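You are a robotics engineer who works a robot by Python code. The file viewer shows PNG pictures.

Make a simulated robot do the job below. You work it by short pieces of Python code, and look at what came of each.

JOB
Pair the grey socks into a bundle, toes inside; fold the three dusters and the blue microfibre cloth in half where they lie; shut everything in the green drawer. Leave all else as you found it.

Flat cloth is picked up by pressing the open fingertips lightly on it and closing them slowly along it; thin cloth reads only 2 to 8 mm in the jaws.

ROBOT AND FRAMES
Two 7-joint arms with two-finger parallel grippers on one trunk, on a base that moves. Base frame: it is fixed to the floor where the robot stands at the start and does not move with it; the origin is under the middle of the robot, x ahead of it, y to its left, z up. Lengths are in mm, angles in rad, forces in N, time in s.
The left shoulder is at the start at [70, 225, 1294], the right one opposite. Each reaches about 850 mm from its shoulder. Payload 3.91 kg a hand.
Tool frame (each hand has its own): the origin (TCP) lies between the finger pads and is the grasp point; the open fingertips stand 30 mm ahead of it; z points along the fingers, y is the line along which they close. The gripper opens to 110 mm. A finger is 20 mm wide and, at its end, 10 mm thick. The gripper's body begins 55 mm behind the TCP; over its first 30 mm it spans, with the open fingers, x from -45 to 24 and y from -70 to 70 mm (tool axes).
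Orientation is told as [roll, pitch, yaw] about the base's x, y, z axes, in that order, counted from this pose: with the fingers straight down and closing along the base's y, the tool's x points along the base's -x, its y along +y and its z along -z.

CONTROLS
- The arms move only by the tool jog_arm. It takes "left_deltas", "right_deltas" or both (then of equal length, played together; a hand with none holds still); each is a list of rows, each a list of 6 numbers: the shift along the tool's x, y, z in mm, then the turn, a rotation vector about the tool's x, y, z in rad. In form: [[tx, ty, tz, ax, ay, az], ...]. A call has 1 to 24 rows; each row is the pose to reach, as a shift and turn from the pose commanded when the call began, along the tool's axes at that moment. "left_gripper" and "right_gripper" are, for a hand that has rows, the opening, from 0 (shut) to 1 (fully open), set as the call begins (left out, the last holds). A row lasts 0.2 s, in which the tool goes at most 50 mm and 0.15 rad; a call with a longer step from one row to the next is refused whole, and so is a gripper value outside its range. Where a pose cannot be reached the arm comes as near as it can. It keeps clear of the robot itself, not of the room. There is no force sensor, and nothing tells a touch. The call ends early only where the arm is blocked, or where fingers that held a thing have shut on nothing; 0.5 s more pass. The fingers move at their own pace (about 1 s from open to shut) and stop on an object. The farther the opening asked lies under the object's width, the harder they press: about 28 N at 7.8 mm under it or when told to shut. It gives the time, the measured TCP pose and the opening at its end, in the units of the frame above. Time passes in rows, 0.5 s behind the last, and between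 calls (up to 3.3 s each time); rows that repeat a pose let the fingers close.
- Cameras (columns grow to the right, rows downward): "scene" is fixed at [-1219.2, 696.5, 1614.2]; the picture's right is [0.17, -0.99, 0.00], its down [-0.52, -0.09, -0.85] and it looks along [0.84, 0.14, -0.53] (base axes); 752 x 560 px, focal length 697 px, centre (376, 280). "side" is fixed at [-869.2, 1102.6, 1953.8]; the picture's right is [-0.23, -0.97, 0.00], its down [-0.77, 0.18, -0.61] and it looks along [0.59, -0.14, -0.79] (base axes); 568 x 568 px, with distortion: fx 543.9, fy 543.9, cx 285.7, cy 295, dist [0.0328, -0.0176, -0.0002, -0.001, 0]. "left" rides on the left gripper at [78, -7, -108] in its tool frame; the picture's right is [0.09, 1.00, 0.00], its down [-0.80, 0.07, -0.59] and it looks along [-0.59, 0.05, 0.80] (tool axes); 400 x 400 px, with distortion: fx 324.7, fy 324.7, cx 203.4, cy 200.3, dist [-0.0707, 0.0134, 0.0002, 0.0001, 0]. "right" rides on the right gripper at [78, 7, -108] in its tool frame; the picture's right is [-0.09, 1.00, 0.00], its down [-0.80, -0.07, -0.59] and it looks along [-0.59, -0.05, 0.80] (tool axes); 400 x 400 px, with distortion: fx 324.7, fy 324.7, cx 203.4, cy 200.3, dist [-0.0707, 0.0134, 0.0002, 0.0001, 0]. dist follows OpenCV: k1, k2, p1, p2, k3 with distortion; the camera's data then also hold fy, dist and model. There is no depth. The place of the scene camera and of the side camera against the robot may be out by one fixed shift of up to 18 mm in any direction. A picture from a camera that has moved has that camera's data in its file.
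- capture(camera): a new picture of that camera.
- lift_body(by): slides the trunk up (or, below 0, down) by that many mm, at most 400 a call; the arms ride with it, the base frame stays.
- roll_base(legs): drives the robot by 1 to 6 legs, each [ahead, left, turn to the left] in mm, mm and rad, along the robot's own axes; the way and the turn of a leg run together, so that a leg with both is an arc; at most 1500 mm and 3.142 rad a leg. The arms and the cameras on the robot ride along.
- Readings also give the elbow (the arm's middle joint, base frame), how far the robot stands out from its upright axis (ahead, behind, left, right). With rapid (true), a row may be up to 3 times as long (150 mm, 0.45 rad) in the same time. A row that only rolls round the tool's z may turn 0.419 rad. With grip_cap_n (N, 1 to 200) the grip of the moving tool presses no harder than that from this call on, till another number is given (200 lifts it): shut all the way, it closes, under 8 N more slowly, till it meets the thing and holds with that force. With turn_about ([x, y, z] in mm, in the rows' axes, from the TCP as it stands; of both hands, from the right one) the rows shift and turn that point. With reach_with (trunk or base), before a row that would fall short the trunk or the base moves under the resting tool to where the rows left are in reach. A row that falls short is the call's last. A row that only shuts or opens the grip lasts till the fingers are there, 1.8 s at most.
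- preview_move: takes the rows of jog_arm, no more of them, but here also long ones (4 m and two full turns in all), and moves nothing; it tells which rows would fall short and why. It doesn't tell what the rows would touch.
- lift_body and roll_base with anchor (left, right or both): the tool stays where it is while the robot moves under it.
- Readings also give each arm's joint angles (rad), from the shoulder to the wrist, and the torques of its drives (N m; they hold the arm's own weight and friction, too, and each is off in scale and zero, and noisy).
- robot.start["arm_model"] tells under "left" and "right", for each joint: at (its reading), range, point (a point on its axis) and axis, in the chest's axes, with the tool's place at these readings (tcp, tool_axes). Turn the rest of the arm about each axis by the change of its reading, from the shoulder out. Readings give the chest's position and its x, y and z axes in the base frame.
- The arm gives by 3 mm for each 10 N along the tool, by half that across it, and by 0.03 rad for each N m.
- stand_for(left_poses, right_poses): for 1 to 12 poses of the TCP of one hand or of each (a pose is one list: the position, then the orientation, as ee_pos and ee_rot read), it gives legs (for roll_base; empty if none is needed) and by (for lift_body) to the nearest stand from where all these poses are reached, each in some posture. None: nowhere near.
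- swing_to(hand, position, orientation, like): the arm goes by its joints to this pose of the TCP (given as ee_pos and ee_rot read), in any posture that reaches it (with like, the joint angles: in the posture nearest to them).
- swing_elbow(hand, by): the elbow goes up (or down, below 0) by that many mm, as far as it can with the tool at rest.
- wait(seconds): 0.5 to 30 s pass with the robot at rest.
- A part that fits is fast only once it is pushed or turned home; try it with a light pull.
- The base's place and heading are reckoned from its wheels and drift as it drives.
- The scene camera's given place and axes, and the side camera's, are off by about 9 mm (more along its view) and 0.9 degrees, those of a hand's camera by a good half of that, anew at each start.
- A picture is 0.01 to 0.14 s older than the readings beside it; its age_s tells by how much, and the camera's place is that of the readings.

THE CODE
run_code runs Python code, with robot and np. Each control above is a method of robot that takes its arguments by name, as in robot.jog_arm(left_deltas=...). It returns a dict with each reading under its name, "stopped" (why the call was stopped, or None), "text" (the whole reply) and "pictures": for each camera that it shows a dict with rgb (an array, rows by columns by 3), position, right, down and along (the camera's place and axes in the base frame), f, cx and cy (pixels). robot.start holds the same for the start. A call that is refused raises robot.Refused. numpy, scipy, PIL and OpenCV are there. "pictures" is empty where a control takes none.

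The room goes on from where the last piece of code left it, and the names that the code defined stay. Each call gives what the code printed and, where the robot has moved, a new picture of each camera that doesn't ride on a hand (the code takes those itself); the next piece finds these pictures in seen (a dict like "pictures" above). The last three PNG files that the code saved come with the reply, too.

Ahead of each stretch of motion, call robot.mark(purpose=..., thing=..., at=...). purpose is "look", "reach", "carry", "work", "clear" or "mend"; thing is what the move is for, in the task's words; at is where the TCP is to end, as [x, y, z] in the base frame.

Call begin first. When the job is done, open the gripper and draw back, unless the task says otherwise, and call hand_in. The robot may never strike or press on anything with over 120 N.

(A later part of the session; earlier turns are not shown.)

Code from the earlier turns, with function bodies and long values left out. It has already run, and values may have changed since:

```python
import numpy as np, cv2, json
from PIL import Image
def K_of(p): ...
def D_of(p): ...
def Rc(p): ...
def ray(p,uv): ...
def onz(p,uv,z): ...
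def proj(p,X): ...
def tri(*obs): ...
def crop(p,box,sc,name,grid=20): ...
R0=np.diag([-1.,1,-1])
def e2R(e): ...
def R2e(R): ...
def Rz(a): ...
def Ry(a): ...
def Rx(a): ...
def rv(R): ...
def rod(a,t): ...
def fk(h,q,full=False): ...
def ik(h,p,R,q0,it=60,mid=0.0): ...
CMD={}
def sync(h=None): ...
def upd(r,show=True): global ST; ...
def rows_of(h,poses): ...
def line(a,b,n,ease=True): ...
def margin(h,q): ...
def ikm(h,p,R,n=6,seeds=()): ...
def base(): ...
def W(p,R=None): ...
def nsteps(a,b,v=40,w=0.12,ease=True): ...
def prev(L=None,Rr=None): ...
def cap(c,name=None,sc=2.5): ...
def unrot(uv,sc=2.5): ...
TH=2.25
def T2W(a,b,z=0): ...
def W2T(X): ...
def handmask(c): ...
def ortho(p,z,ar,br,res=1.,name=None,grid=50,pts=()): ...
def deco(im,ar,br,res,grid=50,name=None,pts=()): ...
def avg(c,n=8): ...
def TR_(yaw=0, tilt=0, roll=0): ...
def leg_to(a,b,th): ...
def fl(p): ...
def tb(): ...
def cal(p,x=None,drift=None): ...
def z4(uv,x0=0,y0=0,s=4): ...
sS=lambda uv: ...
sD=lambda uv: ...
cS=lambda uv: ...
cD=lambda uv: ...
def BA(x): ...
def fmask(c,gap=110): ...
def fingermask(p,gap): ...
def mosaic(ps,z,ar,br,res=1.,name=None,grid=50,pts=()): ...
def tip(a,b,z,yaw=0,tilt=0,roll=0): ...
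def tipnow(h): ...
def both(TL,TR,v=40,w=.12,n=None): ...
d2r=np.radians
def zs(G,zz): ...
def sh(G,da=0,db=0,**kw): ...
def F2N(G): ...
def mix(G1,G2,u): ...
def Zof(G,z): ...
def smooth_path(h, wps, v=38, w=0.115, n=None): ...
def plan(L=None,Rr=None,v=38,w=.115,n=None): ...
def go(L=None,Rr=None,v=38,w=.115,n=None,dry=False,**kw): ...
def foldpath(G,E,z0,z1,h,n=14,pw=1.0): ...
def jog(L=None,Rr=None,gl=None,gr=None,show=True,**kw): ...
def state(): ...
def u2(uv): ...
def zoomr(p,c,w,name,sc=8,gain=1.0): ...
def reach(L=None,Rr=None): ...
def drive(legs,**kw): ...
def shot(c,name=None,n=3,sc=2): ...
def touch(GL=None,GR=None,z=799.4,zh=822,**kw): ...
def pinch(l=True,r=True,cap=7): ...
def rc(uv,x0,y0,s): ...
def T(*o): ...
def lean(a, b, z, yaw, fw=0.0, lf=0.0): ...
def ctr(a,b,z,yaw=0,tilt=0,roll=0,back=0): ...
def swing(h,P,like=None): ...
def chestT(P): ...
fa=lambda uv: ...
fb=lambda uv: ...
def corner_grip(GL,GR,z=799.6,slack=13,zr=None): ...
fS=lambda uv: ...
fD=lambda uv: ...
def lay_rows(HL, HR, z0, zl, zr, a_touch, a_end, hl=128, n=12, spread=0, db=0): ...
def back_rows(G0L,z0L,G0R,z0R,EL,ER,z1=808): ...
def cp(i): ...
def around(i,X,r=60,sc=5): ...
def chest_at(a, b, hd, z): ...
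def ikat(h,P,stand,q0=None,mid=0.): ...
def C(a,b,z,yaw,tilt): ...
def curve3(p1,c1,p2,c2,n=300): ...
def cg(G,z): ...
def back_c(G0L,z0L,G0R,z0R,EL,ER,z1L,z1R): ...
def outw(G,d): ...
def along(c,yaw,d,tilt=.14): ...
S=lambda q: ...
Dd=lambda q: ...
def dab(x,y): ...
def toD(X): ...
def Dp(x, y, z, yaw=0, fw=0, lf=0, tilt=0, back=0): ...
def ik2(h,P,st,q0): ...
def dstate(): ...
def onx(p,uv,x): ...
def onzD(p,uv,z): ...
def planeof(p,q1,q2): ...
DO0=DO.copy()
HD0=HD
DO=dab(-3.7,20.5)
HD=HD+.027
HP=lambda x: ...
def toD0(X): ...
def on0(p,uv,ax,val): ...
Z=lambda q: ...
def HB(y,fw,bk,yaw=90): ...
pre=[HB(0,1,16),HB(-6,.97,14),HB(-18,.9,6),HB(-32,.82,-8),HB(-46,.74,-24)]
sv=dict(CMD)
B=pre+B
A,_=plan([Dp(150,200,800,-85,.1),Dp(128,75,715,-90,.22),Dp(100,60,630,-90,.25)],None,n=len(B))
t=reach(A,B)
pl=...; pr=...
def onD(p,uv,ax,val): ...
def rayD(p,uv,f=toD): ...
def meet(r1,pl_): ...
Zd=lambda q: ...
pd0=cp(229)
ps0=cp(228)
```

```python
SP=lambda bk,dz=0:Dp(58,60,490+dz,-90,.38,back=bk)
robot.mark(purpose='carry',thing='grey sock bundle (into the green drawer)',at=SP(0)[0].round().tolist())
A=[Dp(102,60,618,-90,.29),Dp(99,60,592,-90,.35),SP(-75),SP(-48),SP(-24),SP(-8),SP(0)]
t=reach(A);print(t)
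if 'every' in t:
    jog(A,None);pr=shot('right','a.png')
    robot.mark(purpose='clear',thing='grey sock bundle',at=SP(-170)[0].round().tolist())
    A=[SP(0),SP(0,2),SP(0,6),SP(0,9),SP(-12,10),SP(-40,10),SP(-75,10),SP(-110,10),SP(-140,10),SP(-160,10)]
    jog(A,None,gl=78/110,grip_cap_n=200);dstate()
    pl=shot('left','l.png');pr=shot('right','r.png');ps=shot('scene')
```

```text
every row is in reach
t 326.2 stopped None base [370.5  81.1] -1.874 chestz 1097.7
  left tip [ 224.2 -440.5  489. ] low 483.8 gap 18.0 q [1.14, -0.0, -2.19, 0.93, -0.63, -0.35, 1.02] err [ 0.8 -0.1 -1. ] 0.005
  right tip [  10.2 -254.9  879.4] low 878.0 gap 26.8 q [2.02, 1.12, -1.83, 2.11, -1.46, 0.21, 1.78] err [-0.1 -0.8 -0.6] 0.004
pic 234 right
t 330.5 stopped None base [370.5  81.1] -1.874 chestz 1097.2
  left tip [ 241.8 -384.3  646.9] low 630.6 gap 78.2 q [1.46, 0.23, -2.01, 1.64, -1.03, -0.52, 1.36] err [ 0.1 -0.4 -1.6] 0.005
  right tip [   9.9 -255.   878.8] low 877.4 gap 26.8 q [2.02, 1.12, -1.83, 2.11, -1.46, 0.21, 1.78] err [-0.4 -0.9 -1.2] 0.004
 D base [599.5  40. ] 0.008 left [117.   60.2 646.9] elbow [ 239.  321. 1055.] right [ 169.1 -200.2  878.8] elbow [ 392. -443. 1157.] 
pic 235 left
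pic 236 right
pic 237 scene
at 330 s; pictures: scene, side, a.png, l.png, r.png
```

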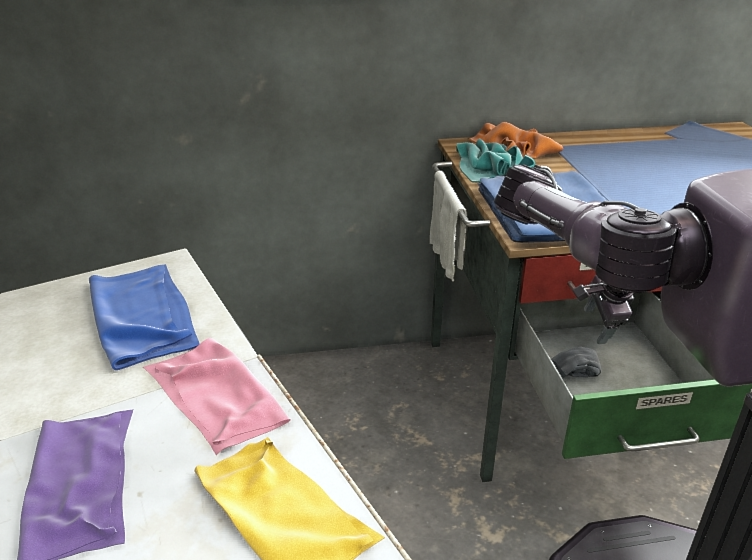

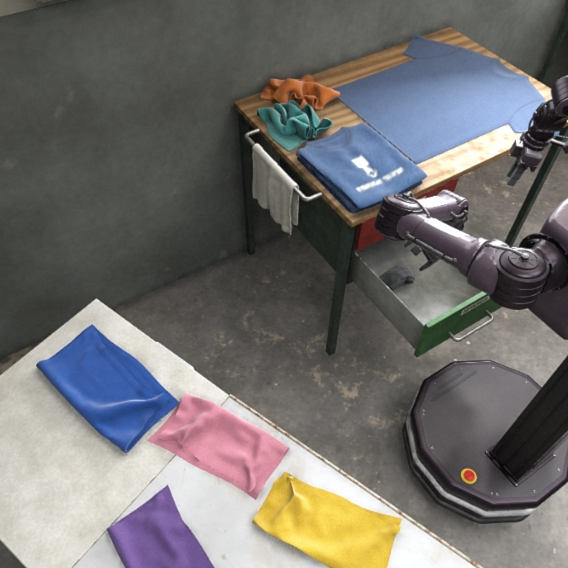

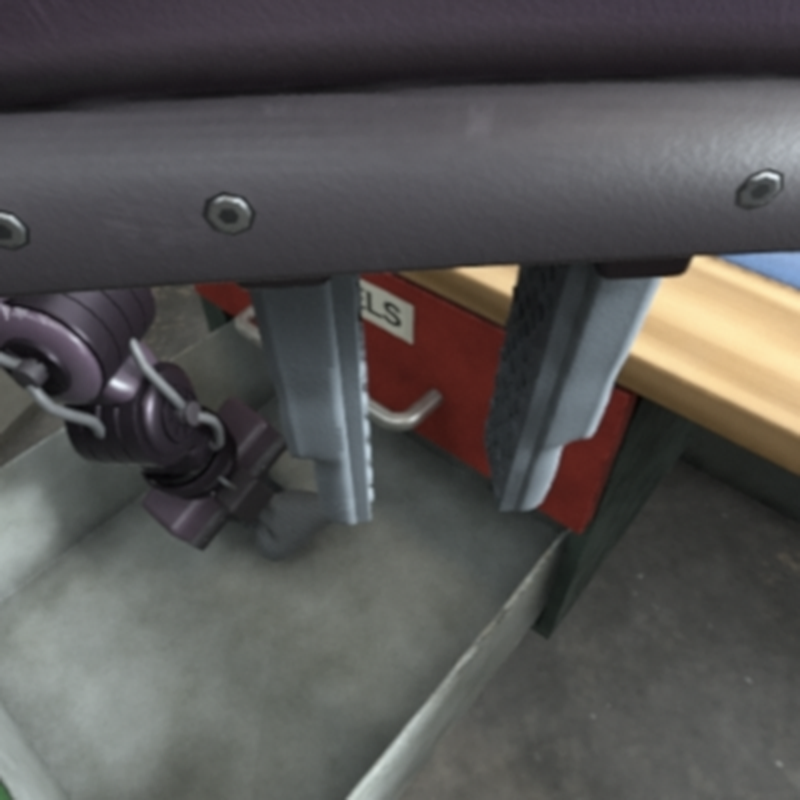

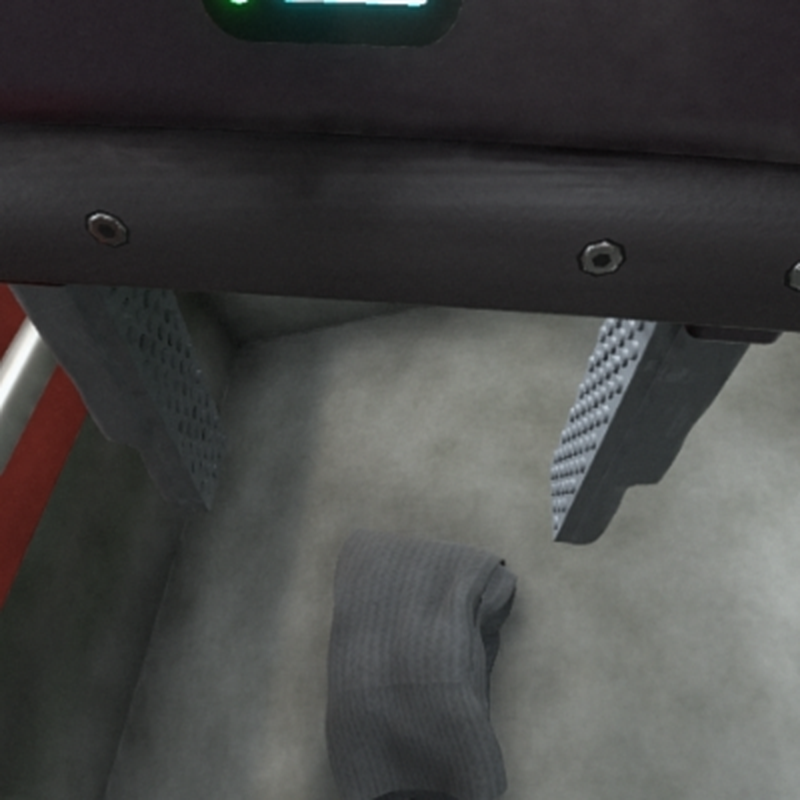

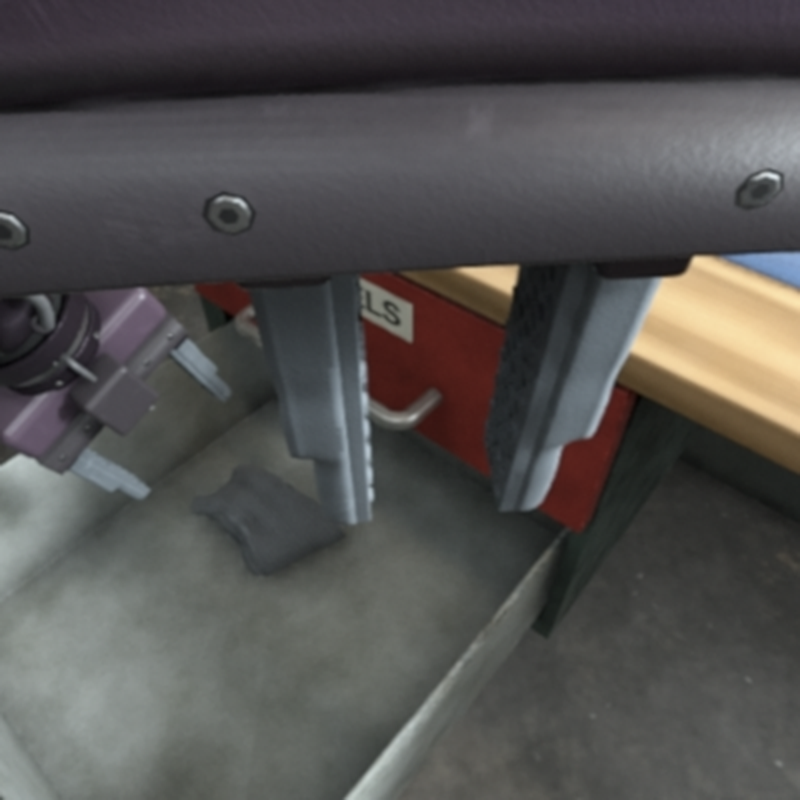

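```python
crop(ps,(520,310,752,470),5,'a.png')
def orthoD(p,z,xr=(-120,360),yr=(-220,220),res=.6,name=None,grid=40,f=None,pts=()):
    # top view as the robot at the drawer sees it: desk at the top, +y to the left
    X=np.arange(xr[0],xr[1],res);Y=np.arange(yr[1],yr[0],-res);yy,xx=np.meshgrid(Y,X)
    O,H=(DO,HD) if p['cam'] in('left','right') else (DO0,HD0)
    a_=O[0]-xx*np.cos(H)-yy*np.sin(H);b_=O[1]-xx*np.sin(H)+yy*np.cos(H)
    W_=np.stack([a_*np.cos(TH)-b_*np.sin(TH),a_*np.sin(TH)+b_*np.cos(TH),np.full(a_.shape,float(z))],-1).reshape(-1,3)
    uv=proj(p,W_).reshape(a_.shape+(2,)).astype(np.float32);src=np.maximum(p['rgb'],1)
    if p['cam'] in('left','right'): src=src*(fingermask(p,p.get('gap',110))*handmask(p['cam']))[...,None].astype(np.uint8)
    return cv2.remap(src,uv[...,0],uv[...,1],cv2.INTER_CUBIC)
def mosD(pp,z,xr=(-120,360),yr=(-220,220),res=.6,name='m.png',grid=40,gain=1.):
    out=None
    for p in pp:
        a_=orthoD(p,z,xr,yr,res);m=cv2.erode((a_.sum(2)>2).astype(np.uint8),np.ones((5,5),np.uint8))>0
        if out is None: out=a_*m[...,None];done=m
        else: k=m&~done;out[k]=a_[k];done|=m
    out=np.clip(out*gain,0,255).astype(np.uint8);ov=out.copy()
    for x in range(int(np.ceil(xr[0]/grid))*grid,xr[1],grid): v=int((x-xr[0])/res);cv2.line(ov,(0,v),(out.shape[1],v),(255,0,0),1);cv2.putText(out,str(x),(2,v+4),0,.42,(255,60,0),1)
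    for y in range(int(np.ceil(yr[0]/grid))*grid,yr[1],grid): u_=int((yr[1]-y)/res);cv2.line(ov,(u_,0),(u_,out.shape[0]),(255,0,0),1);cv2.putText(out,str(y),(u_-14,12),0,.42,(255,60,0),1)
    out=cv2.addWeighted(out,.8,ov,.2,0)
    if name: Image.fromarray(out).save(name)
    return out
mosD([pl,pr],485,gain=1.5)
print(on0(ps,(575.8,399.2),2,640),on0(ps0,Z((380,672)),2,640))
```

```text
[344.6 202.6 640. ] [339.8 203.1 640. ]
at 330 s; pictures: a.png, m.png
```

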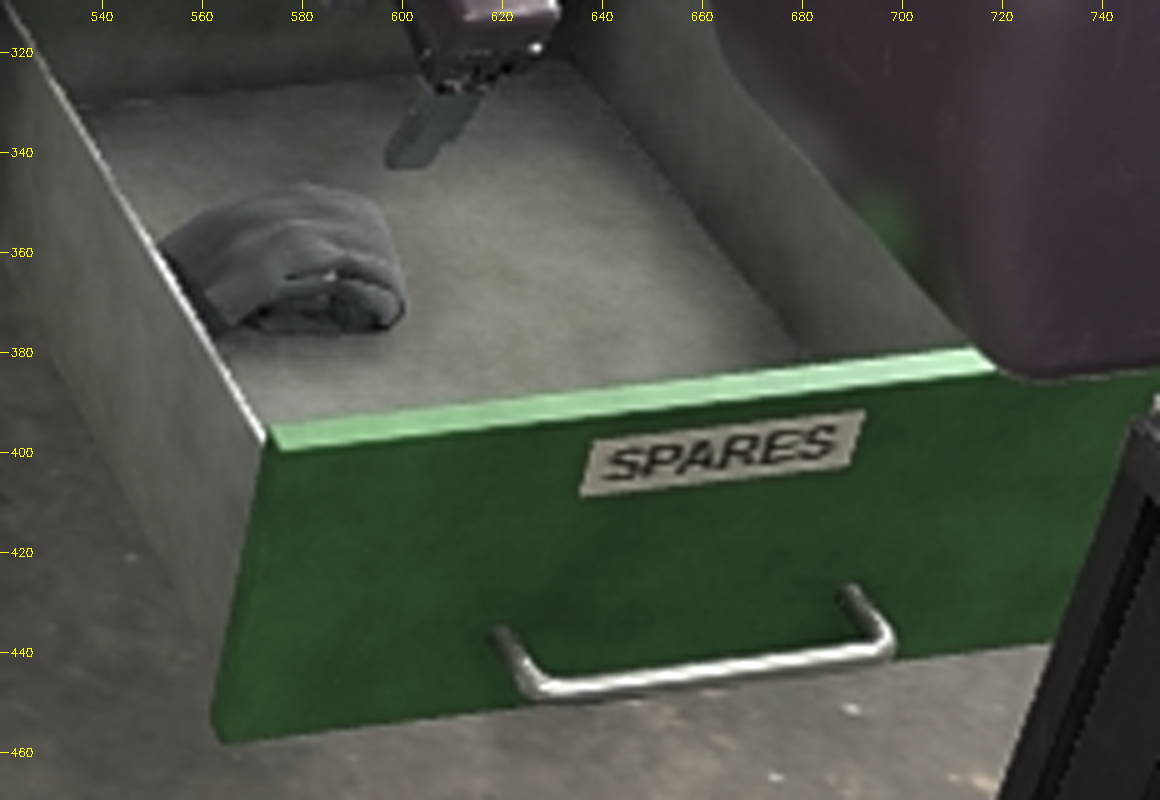

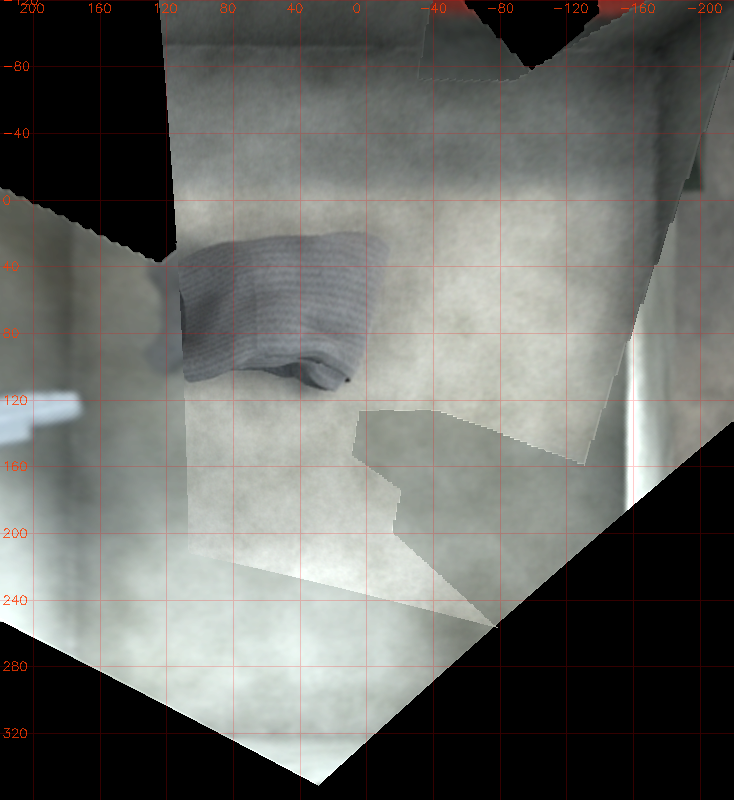

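```python
def legs_real(p0,wps):
    out=[];p=np.array(p0,float)
    for w in wps:
        d=Rz(-p[2])@np.array([w[0]-p[0],w[1]-p[1],0]);t=w[2]-p[2];v=Rz(-t/2)@d/np.sinc(t/2/np.pi)
        out.append([float(v[0]),float(v[1]),float(t)]);p=np.array(w,float)
    return out
def dab0(x,y): return DO0-x*np.array([np.cos(HD0),np.sin(HD0)])+y*np.array([-np.sin(HD0),np.cos(HD0)])
def sweep(p0,legs,n=20):
    P=[np.array(p0,float)]
    for l in legs:
        for i in range(n):
            p=P[-1];t=l[2]/n;d=Rz(p[2]+t/2)@np.array([l[0]/n,l[1]/n,0])*np.sinc(t/2/np.pi);P.append(np.array([p[0]+d[0],p[1]+d[1],p[2]+t]))
    return np.array(P)
def clearance(p0,legs,trav=345):
    P=sweep(p0,legs)
    obs=np.array([dab0(x,y) for x in np.linspace(-300,trav,30) for y in(200,-200)]+[dab0(trav,y) for y in np.linspace(-200,200,15)]+[dab0(trav+40,y) for y in np.linspace(-85,85,7)]+[dab0(18,y) for y in np.linspace(-600,250,30)])
    m=1e9
    for p in P:
        q=(obs-p[:2])@Rz(p[2])[:2,:2];dx=np.maximum(np.maximum(-178-q[:,0],q[:,0]+50),0);dy=np.maximum(abs(q[:,1])-88,0);m=min(m,np.hypot(dx,dy).min())
    return dict(column=round(m),front=round(975-263-P[:,0].max()),leg=round(np.hypot(P[:,0]-335,P[:,1]+578).min()-263-20))
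B_=base();xy=toD([B_[0],B_[1],0]);REAL=np.array([*dab0(xy[0],xy[1]),HD0+B_[2]-TH-HD]);print(REAL)
legs=legs_real(REAL,[(640,-150,-1.25),(672,-540,-.18)]);print(legs,clearance(REAL,legs))
robot.mark(purpose='reach',thing='blue microfibre cloth (folded)',at=C(1133,-587,850,-45,.1)[0].round().tolist())
ok=go([Dp(150,70,740,-75,.2),Dp(170,100,890,-45,tilt=.14)],None,gl=46/110)
```

```text
[367.33723748  85.1951124   -1.901     ]
[[238.09210210299312, 278.66071677936003, 0.6509999999999998], [293.66362984661134, -287.0032486378531, 1.07]] {'column': 0, 'front': 40, 'leg': 34}
t 333.0 stopped None base [370.5  81.1] -1.874 chestz 1098.9
  left tip [ 295.8 -345.8  888.7] low 887.3 gap 46.2 q [2.08, 0.52, -1.86, 2.01, -1.25, 0.29, 2.29] err [-0.2  0.3 -1.3] 0.005
  right tip [  10.1 -255.   878.6] low 877.2 gap 26.8 q [2.02, 1.12, -1.83, 2.11, -1.46, 0.21, 1.78] err [-0.3 -0.8 -1.4] 0.004
at 333 s; pictures: scene, side
```

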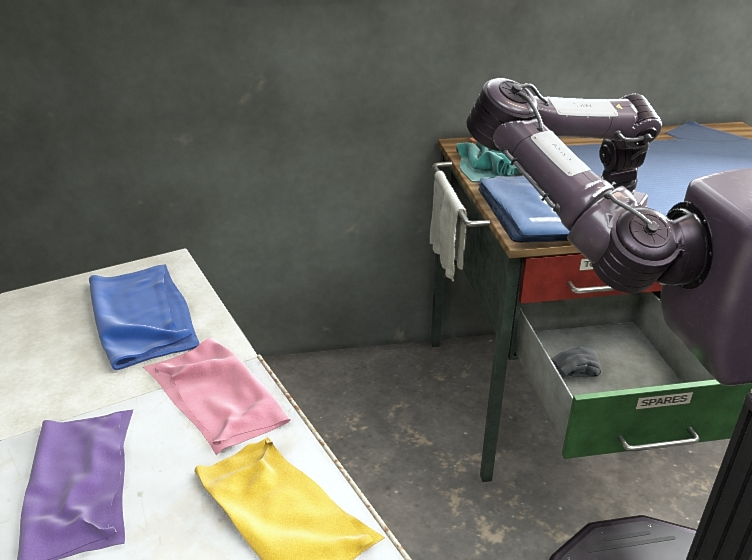

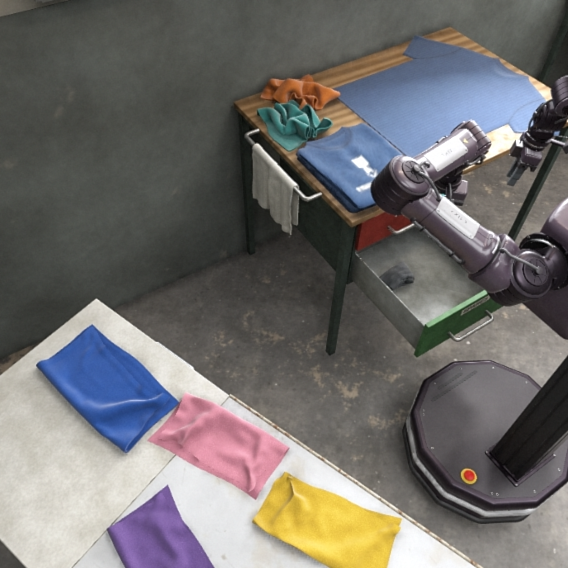

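```python
from scipy.optimize import minimize
def route(p0,p1,nw=1,want=(85,30,40),seed=0):
    p0=np.array(p0,float);p1=np.array(p1,float);rng=np.random.default_rng(seed);best=None
    def cost(x):
        w=[(x[3*i]*100,x[3*i+1]*100,x[3*i+2]) for i in range(nw)]+[tuple(p1)];L=legs_real(p0,w);c=clear2(p0,L)
        return sum(np.hypot(l[0],l[1])+250*abs(l[2]) for l in L)/100+sum(max(0,w_-v)**2 for w_,v in zip(want,c))/30
    for k in range(6):
        x0=np.concatenate([[rng.uniform(5.8,6.9),(p0[1]+(p1[1]-p0[1])*(i+1)/(nw+1))/100+rng.normal()*.8,p0[2]+(p1[2]-p0[2])*(i+1)/(nw+1)+rng.normal()*.3] for i in range(nw)])
        r=minimize(cost,x0,method='Nelder-Mead',options=dict(maxfev=260*nw,xatol=.01,fatol=.01))
        if best is None or r.fun<best.fun: best=r
    x=best.x;w=[(x[3*i]*100,x[3*i+1]*100,x[3*i+2]) for i in range(nw)]+[tuple(p1)];L=legs_real(p0,w)
    print(np.round(w,2).tolist(),np.round(L,2).tolist(),np.round(clear2(p0,L)),round(best.fun,1));return L
trav=345
OBS=np.array([dab0(x,y) for x in np.linspace(-300,trav,30) for y in(200,)]+[dab0(trav,y) for y in np.linspace(-200,200,15)]+[dab0(trav+40,y) for y in np.linspace(-85,85,7)]+[dab0(18,y) for y in np.linspace(200,250,3)])
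def clear2(p0,legs):
    P=sweep(p0,legs,12);d=OBS[None]-P[:,None,:2];c=np.cos(P[:,2])[:,None];s=np.sin(P[:,2])[:,None]
    qx=d[...,0]*c+d[...,1]*s;qy=-d[...,0]*s+d[...,1]*c
    dx=np.maximum(np.maximum(-178-qx,qx+50),0);dy=np.maximum(abs(qy)-88,0)
    return (np.hypot(dx,dy).min(),975-263-P[:,0].max(),np.hypot(P[:,0]-335,P[:,1]+578).min()-283)
L1=route(REAL,(672,-520,-.2),1);L2=route(REAL,(672,-520,-.2),2)
```

```text
[[667.28, -389.42, -1.9], [672.0, -520.0, -0.2]] [[351.93, 437.46, 0.0], [130.81, -68.87, 1.7]] [85. 40. 42.] 11.3
[[514.91, -42.55, -1.68], [659.17, -398.89, -1.68], [672.0, -520.0, -0.2]] [[92.98, 172.08, 0.22], [339.06, 181.17, -0.0], [115.49, -67.18, 1.48]] [85. 40. 43.] 11.4
at 333 s; pictures: none, as the robot has not moved
```

```python
def drive2(legs):
    r=robot.roll_base(legs=legs);upd(r,False);sync();state();print(r['text'][:160].replace('\n',' | '));return r
drive2(L1)
pl=shot('left','l.png');pr=shot('right','r.png');ps=shot('scene');pd=shot('side')
mosaic([pl,pr,pd],804,(980,1340),(-960,-440),.5,'m.png',grid=20)
```

```text
t 340.4 stopped None base [ 686.6 -522.7] -0.204 chestz 1098.9
  left tip [1119.5 -554.2  888.5] low 887.1 gap 46.2 q [2.08, 0.51, -1.86, 2.01, -1.25, 0.29, 2.29] err [ 0. -0.  0.] 0.0
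  right tip [1057.6 -847.8  878.9] low 877.5 gap 26.8 q [2.02, 1.12, -1.83, 2.11, -1.46, 0.21, 1.78] err [ 0. -0.  0.] 0.0
time: 340.4 | left_ee_pos: [-273.3, 1215.3, 918.2] | left_ee_rot: [0.002, -0.136, 1.25] | left_finger_gap: 46.2 | left_joint angles: [2.079, 0.513, -1.857, 2.012, -1.24
pic 238 left
pic 239 right
pic 240 scene
pic 241 side
at 340 s; pictures: scene, side, l.png, r.png, m.png
```

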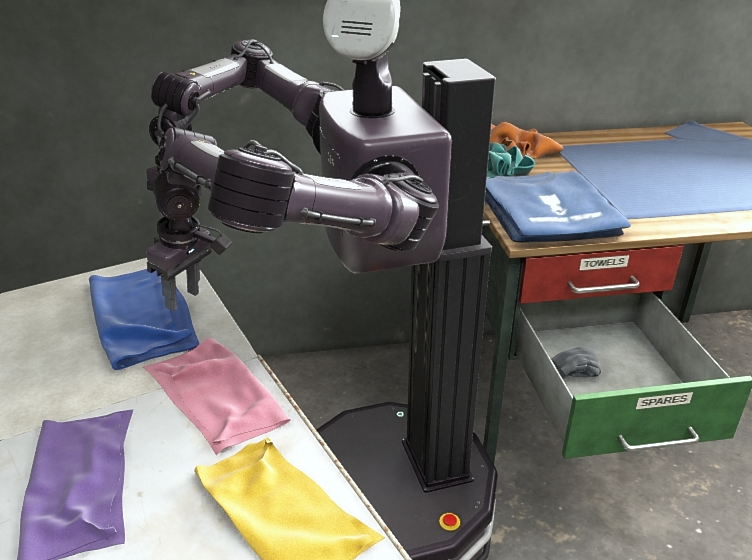

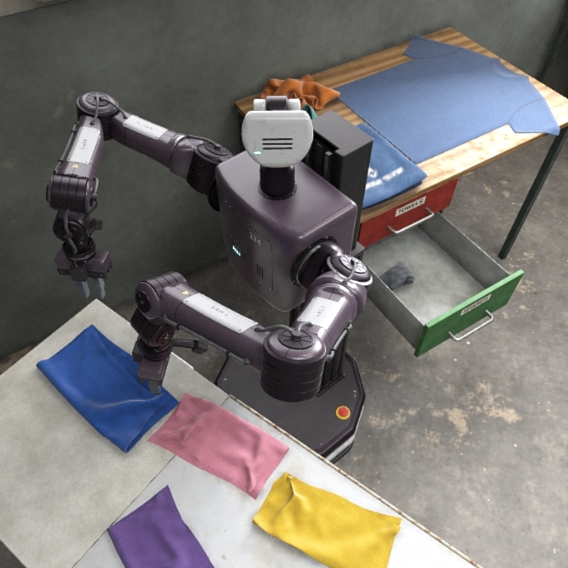

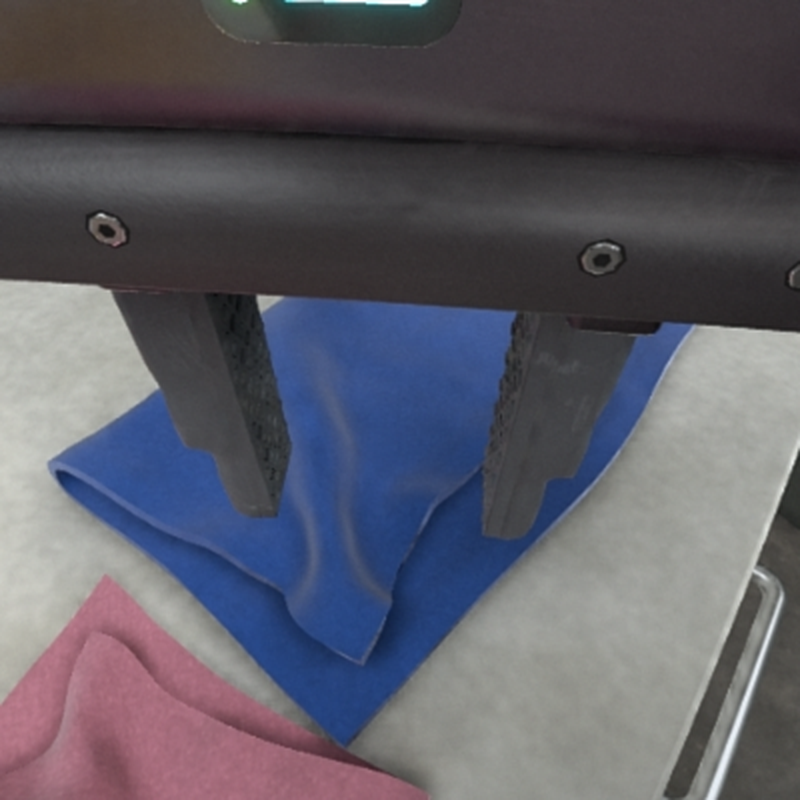

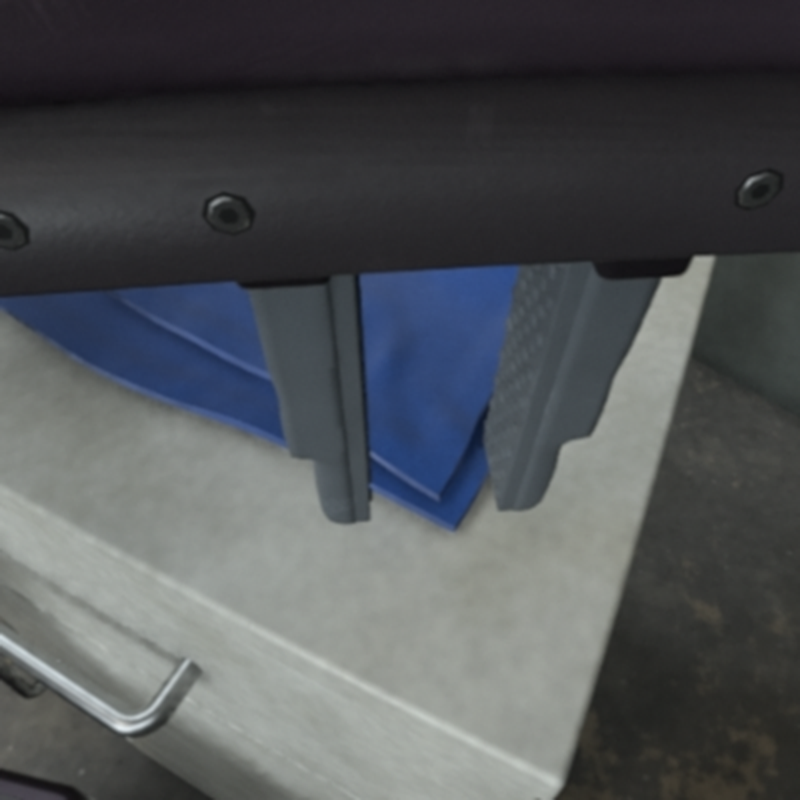

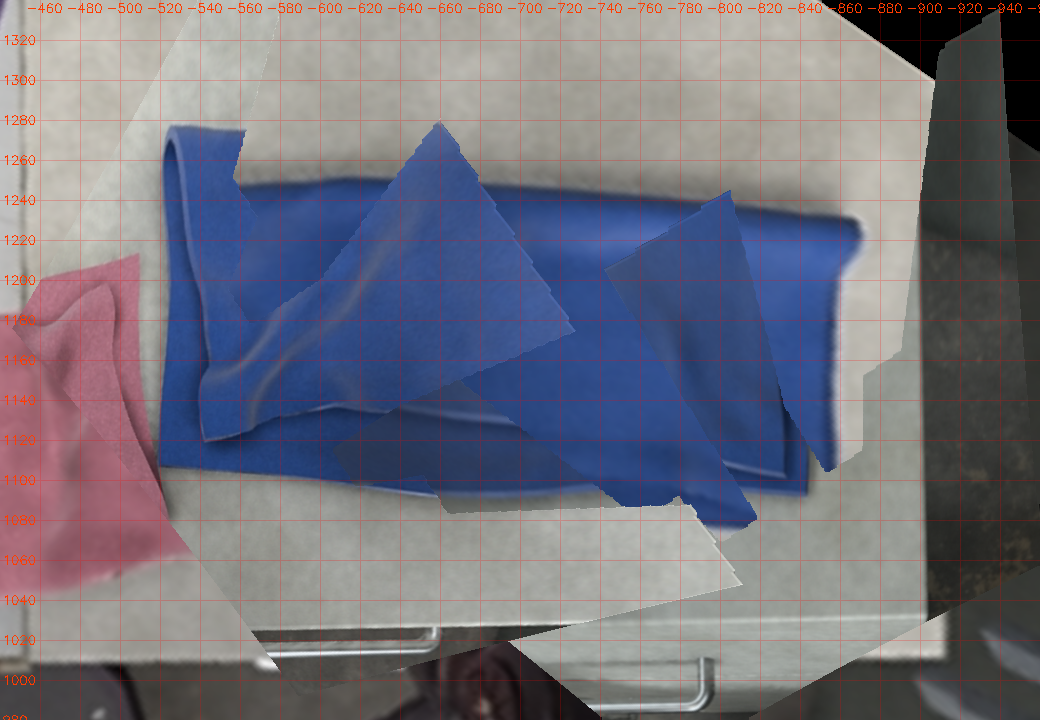

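```python
REAL=np.array([668,-533,-.216])
GL=along((1118,-541),-43,43,.1);GR=along((1101,-832),42,43,.1)
def two_pinch(GL,GR,z,slack,op,zh=45,side=None):
    e=np.array([GR['a']-GL['a'],GR['b']-GL['b']]);e/=np.linalg.norm(e)
    A,B=plan([Zof(GL,z+zh),Zof(GL,z+10)],[Zof(GR,z+zh),Zof(GR,z+10)],v=34)
    A+=[Zof(GL,z+3),Zof(GL,z),Zof(GL,z)];B+=[Zof(GR,z+3),Zof(GR,z),Zof(GR,z)]
    for s_ in(.35,.75,1): A.append(Zof(sh(GL,*(e*slack*s_)),z));B.append(Zof(sh(GR,*(-e*slack*s_)),z))
    t=reach(A,B)
    if 'every' not in t: print(t);return None
    jog(A,B,gl=op/110,gr=op/110,grip_cap_n=200)
    return sh(GL,*(e*slack)),sh(GR,*(-e*slack))
robot.mark(purpose='reach',thing='blue microfibre cloth (folded, both layers)',at=Zof(GL,803)[0].round().tolist())
res=two_pinch(GL,GR,803.0,14,46)
if res:
    GL,GR=res;pl=shot('left','l.png');pr=shot('right','r.png')
```

```text
t 343.2 stopped None base [ 686.7 -522.8] -0.204 chestz 1098.6
  left tip [1156.5 -590.6  806.5] low 805.5 gap 46.2 q [1.88, 0.32, -1.94, 1.74, -1.19, 0.16, 2.45] err [0.8 0.4 2.6] 0.003
  right tip [1142.  -782.9  806.9] low 805.9 gap 45.6 q [1.94, 0.69, -2.06, 1.8, -1.17, 0.2, 1.73] err [ 0.6 -0.2  3. ] 0.003
pic 242 left
pic 243 right
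at 343 s; pictures: scene, side, l.png, r.png
```

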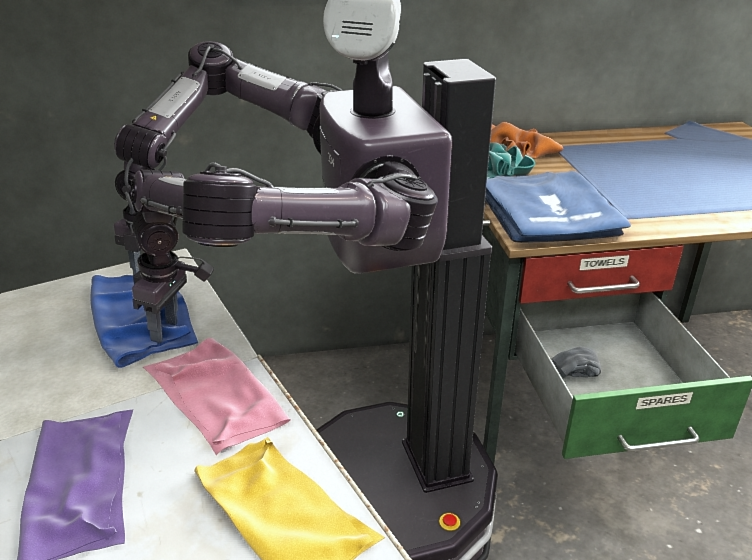

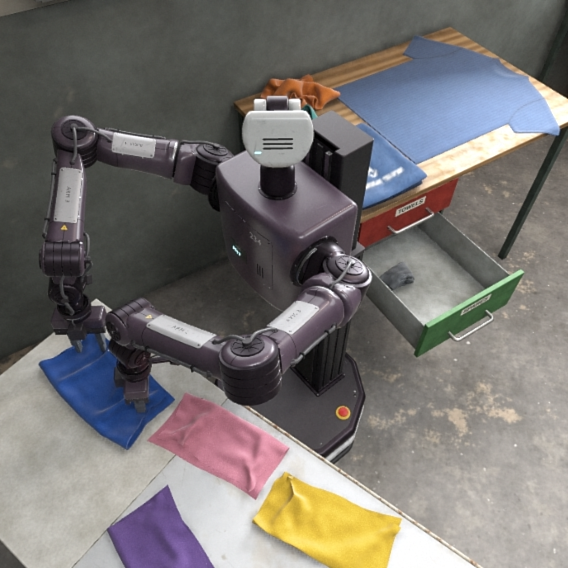

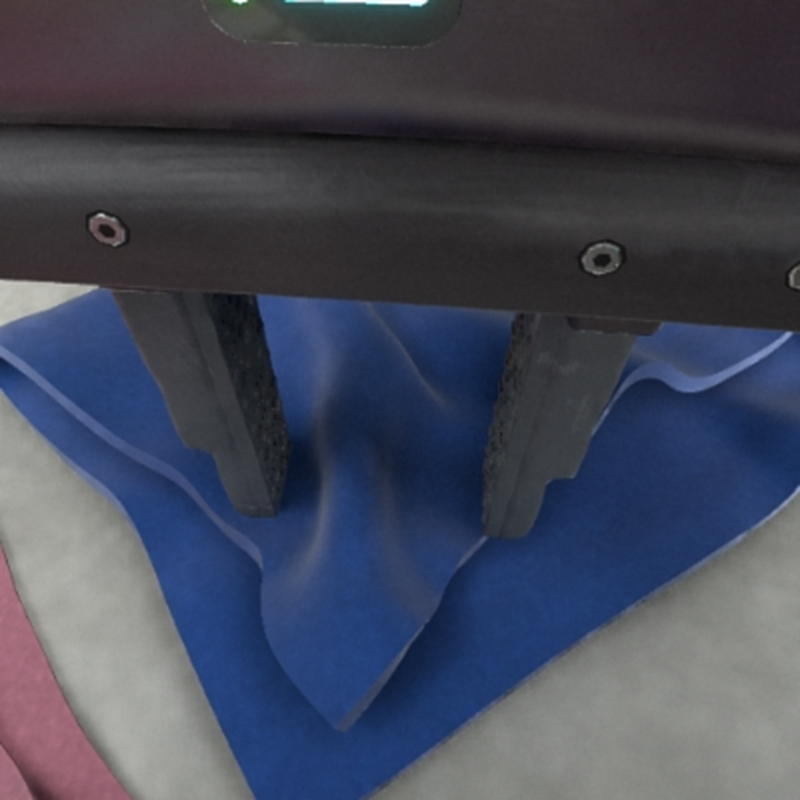

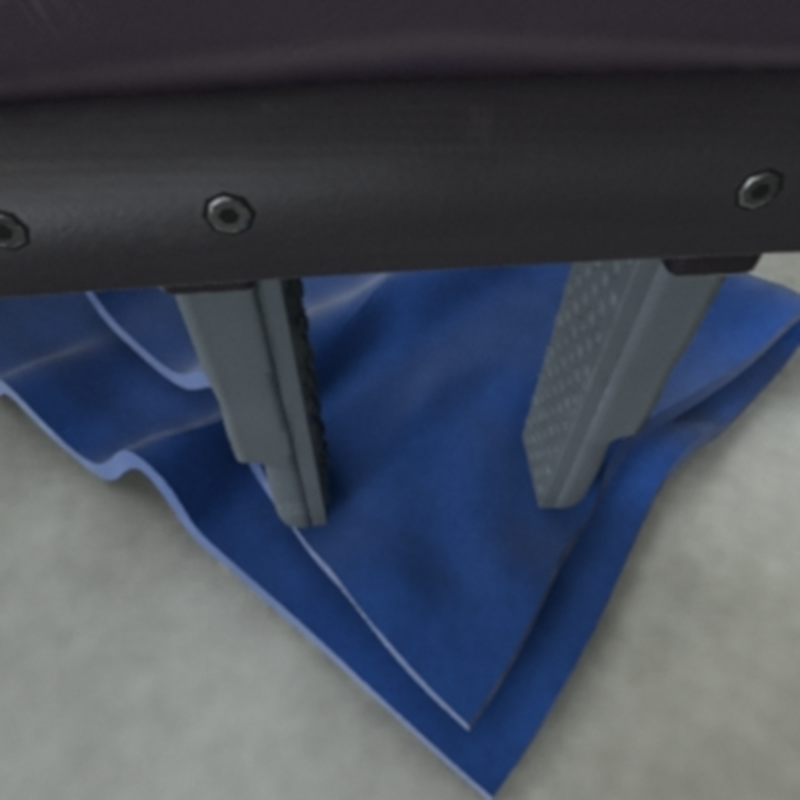

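```python
pinch()
pl=shot('left','l.png');pr=shot('right','r.png')
```

```text
t 346.7 stopped None base [ 686.7 -522.8] -0.204 chestz 1099.5
  left tip [1156.3 -591.5  806.9] low 805.8 gap 11.6 q [1.89, 0.32, -1.95, 1.75, -1.18, 0.16, 2.46] err [ 0.3 -0.3  2.9] 0.007
  right tip [1142.2 -782.2  807.1] low 806.0 gap 9.6 q [1.94, 0.69, -2.05, 1.8, -1.17, 0.2, 1.73] err [0.7 0.4 3.1] 0.007
pic 244 left
pic 245 right
at 347 s; pictures: scene, side, l.png, r.png
```

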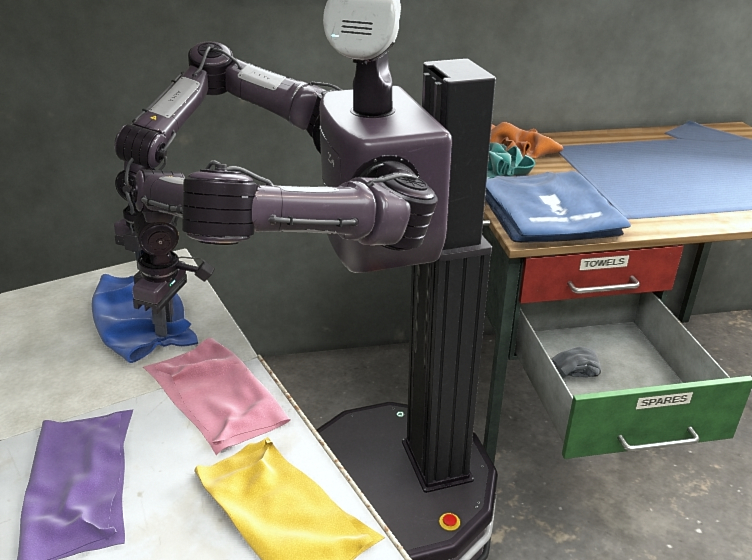

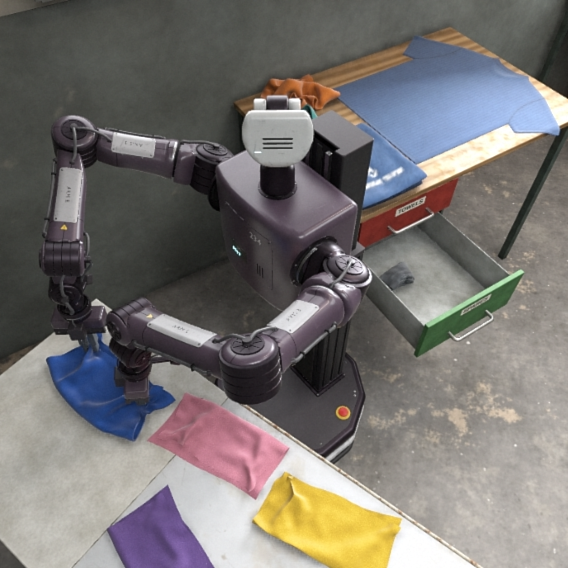

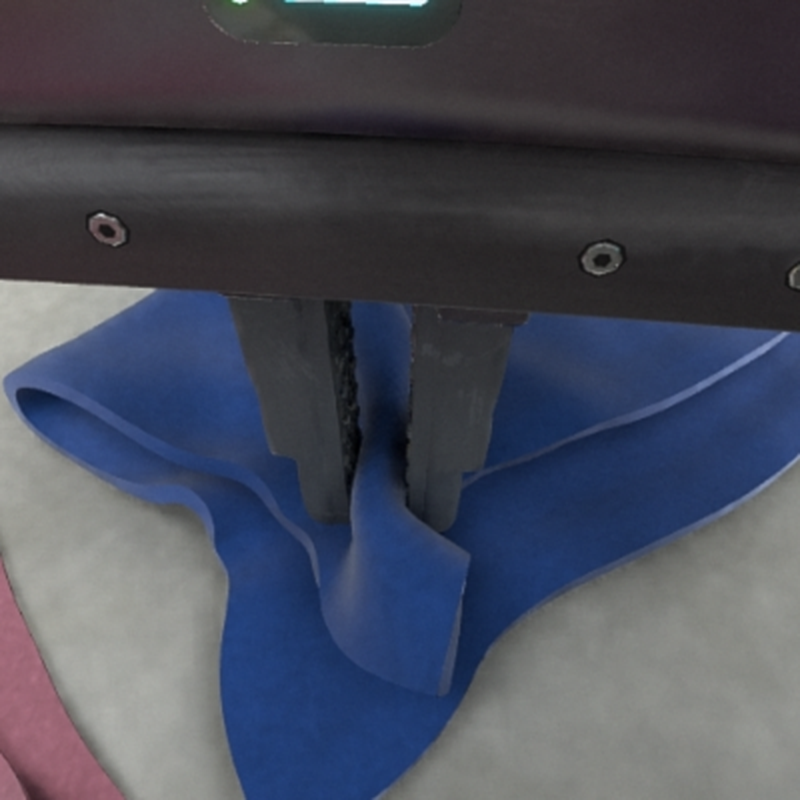

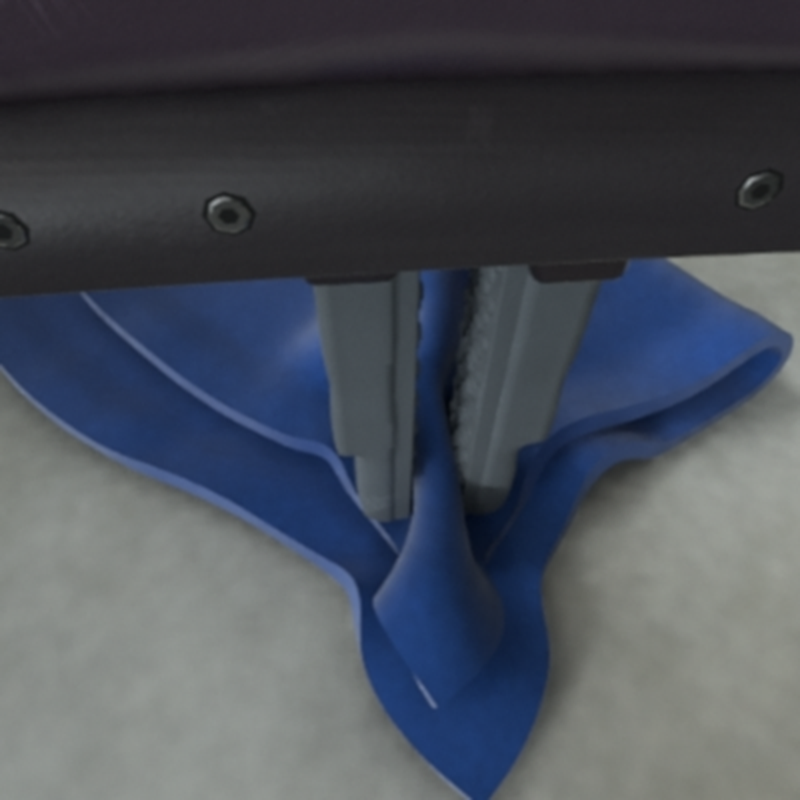

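```python
def Rp(f,l,z,yaw,tilt):
    B_=base();p=np.array([B_[0],B_[1],0])+Rz(B_[2])@np.array([f,l,z]);R=Rz(B_[2]+d2r(yaw))@Ry(-tilt)@R0
    return (p-30*R[:,2],R)
def dist(A,B): return np.round([np.linalg.norm((x[0]+30*x[1][:,2])-(y[0]+30*y[1][:,2])) for x,y in zip(A,B)])
robot.mark(purpose='carry',thing='blue microfibre cloth (folded)',at=Rp(450,96,1000,-45,.06)[0].round().tolist())
A,B=plan([C(1157,-591,830,-43,.1),C(1180,-591,945,-44,.08),Rp(450,96,1000,-45,.06)],[C(1143,-782,830,42,.1),C(1165,-782,945,41,.08),Rp(450,-96,1000,43,.06)],v=30)
t=reach(A,B);print(dist(A,B),t)
if 'every' in t:
    jog(A,B,grip_cap_n=22)
    pl=shot('left','l.png');pr=shot('right','r.png');ps=shot('scene');pd=shot('side')
    crop(ps,(100,170,260,380),4,'a.png')
```

```text
[192. 192. 192. 192. 192. 192. 188. 189. 191. 191. 192.] every row is in reach
t 349.5 stopped None base [ 686.7 -522.8] -0.204 chestz 1099.0
  left tip [1147.5 -519.3 1000.1] low 999.5 gap 8.0 q [2.5, 0.45, -2.09, 1.85, -1.23, 0.74, 2.13] err [0.8 0.7 0.1] 0.004
  right tip [1108.1 -707.7 1000.2] low 999.5 gap 6.8 q [2.48, 0.47, -2.05, 1.86, -1.26, 0.71, 2.14] err [0.1 0.2 0.2] 0.006
pic 246 left
pic 247 right
pic 248 scene
pic 249 side
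at 350 s; pictures: scene, side, l.png, r.png, a.png
```

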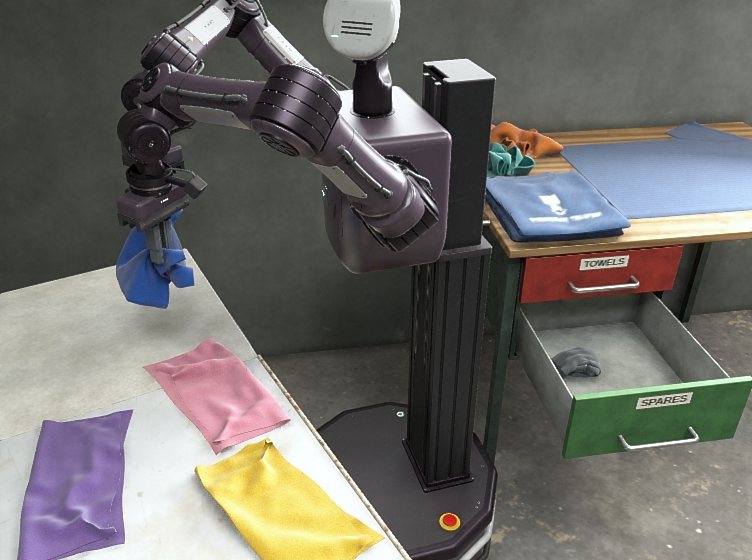

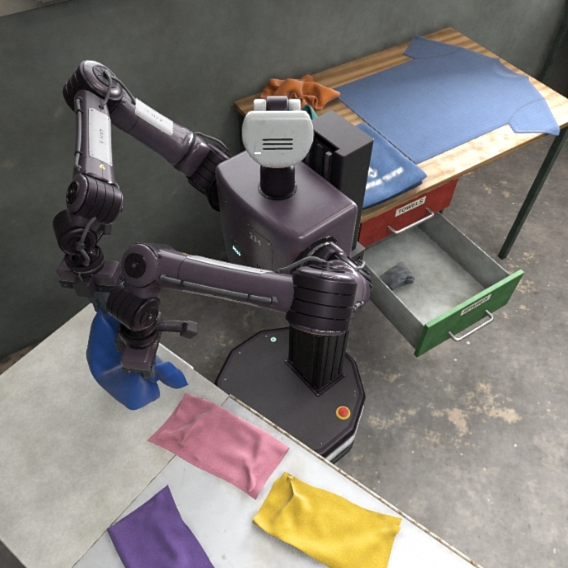

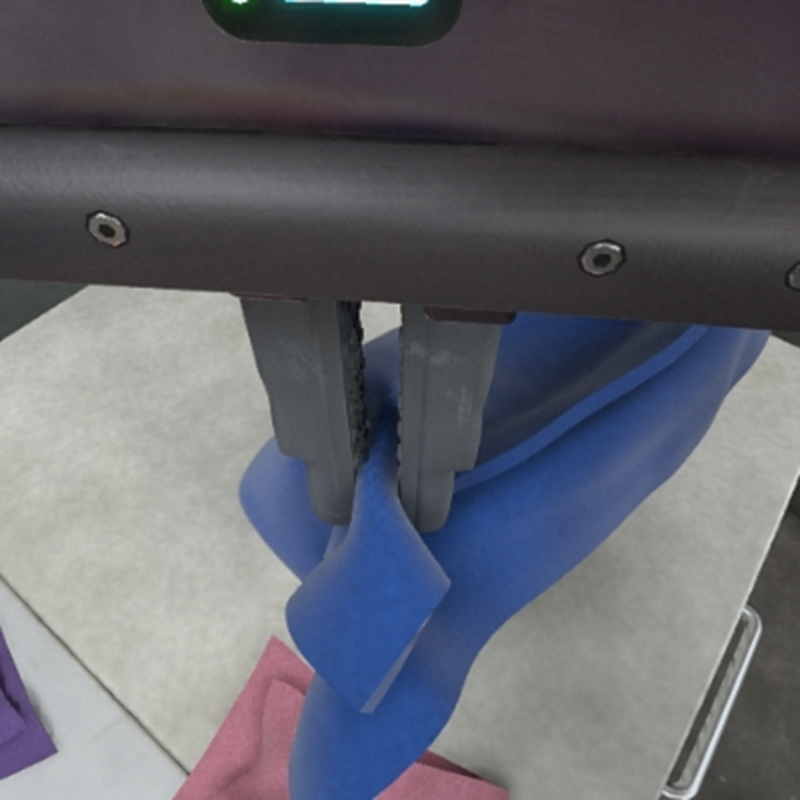

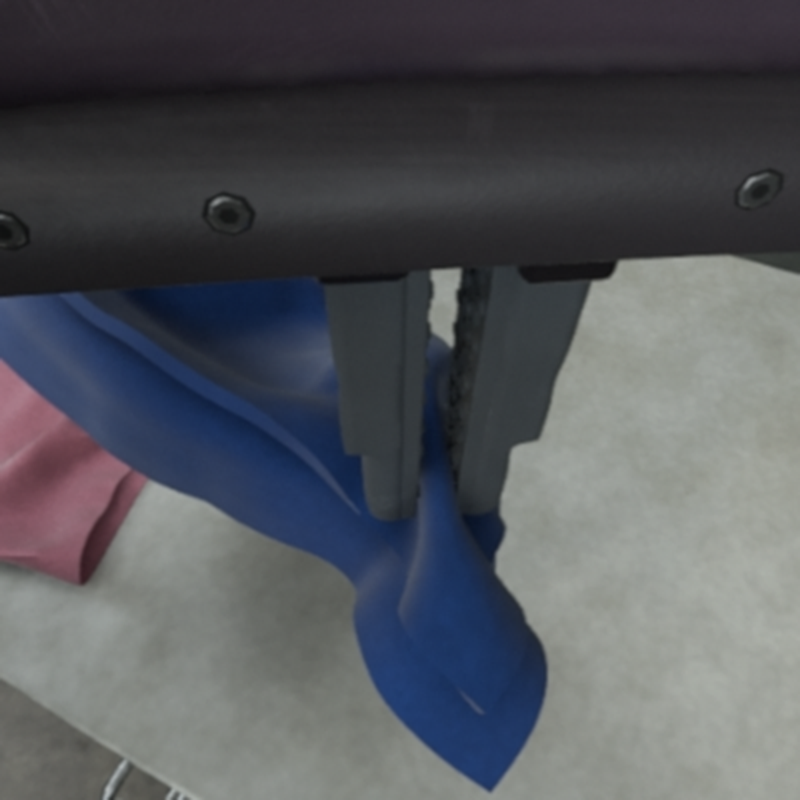

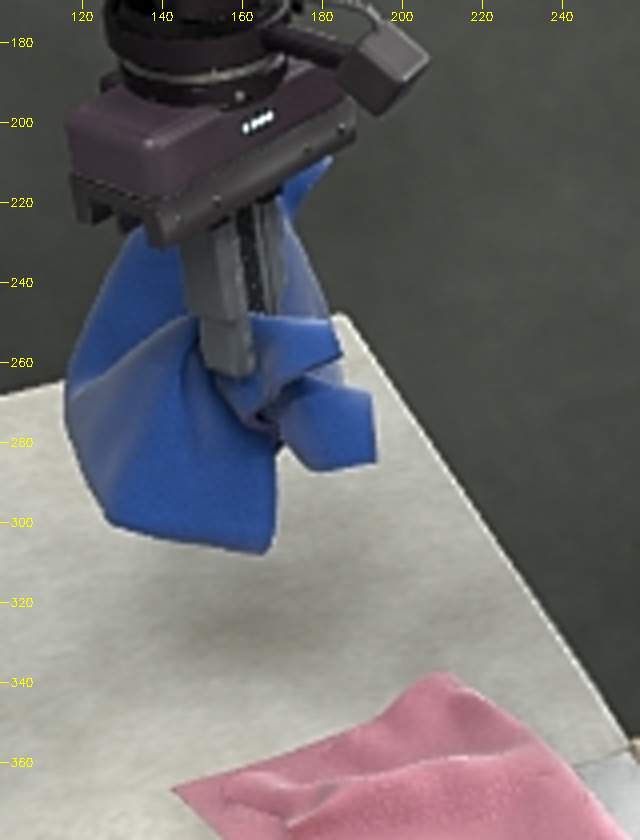

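```python
crop(pd,(60,280,210,430),6,'a.png')
print('crease end L',T((ps,(166,308)),(pd,(133,409))),'tab L',T((ps,(193.5,284.5)),(pd,(187.5,385))))
print('kink',T((ps,(127,301)),(pd,(97,381))))
def rstand(x,y): return np.array([*dab0(x,y),HD0])
L1=route(REAL,rstand(615,0),1)
```

```text
crease end L (array([1158., -563.,  880.]), [24.1, 24.1]) tab L (array([1100., -465.,  978.]), [0.9, 0.9])
kink (array([1180., -701.,  835.]), [3.5, 3.5])
[[680.94, -400.82, -1.91], [334.78, 113.08, -1.91]] [[-123.37, 85.51, -1.69], [-369.94, -497.06, -0.0]] [85. 31. 40.] 11.9
at 350 s; pictures: a.png
```

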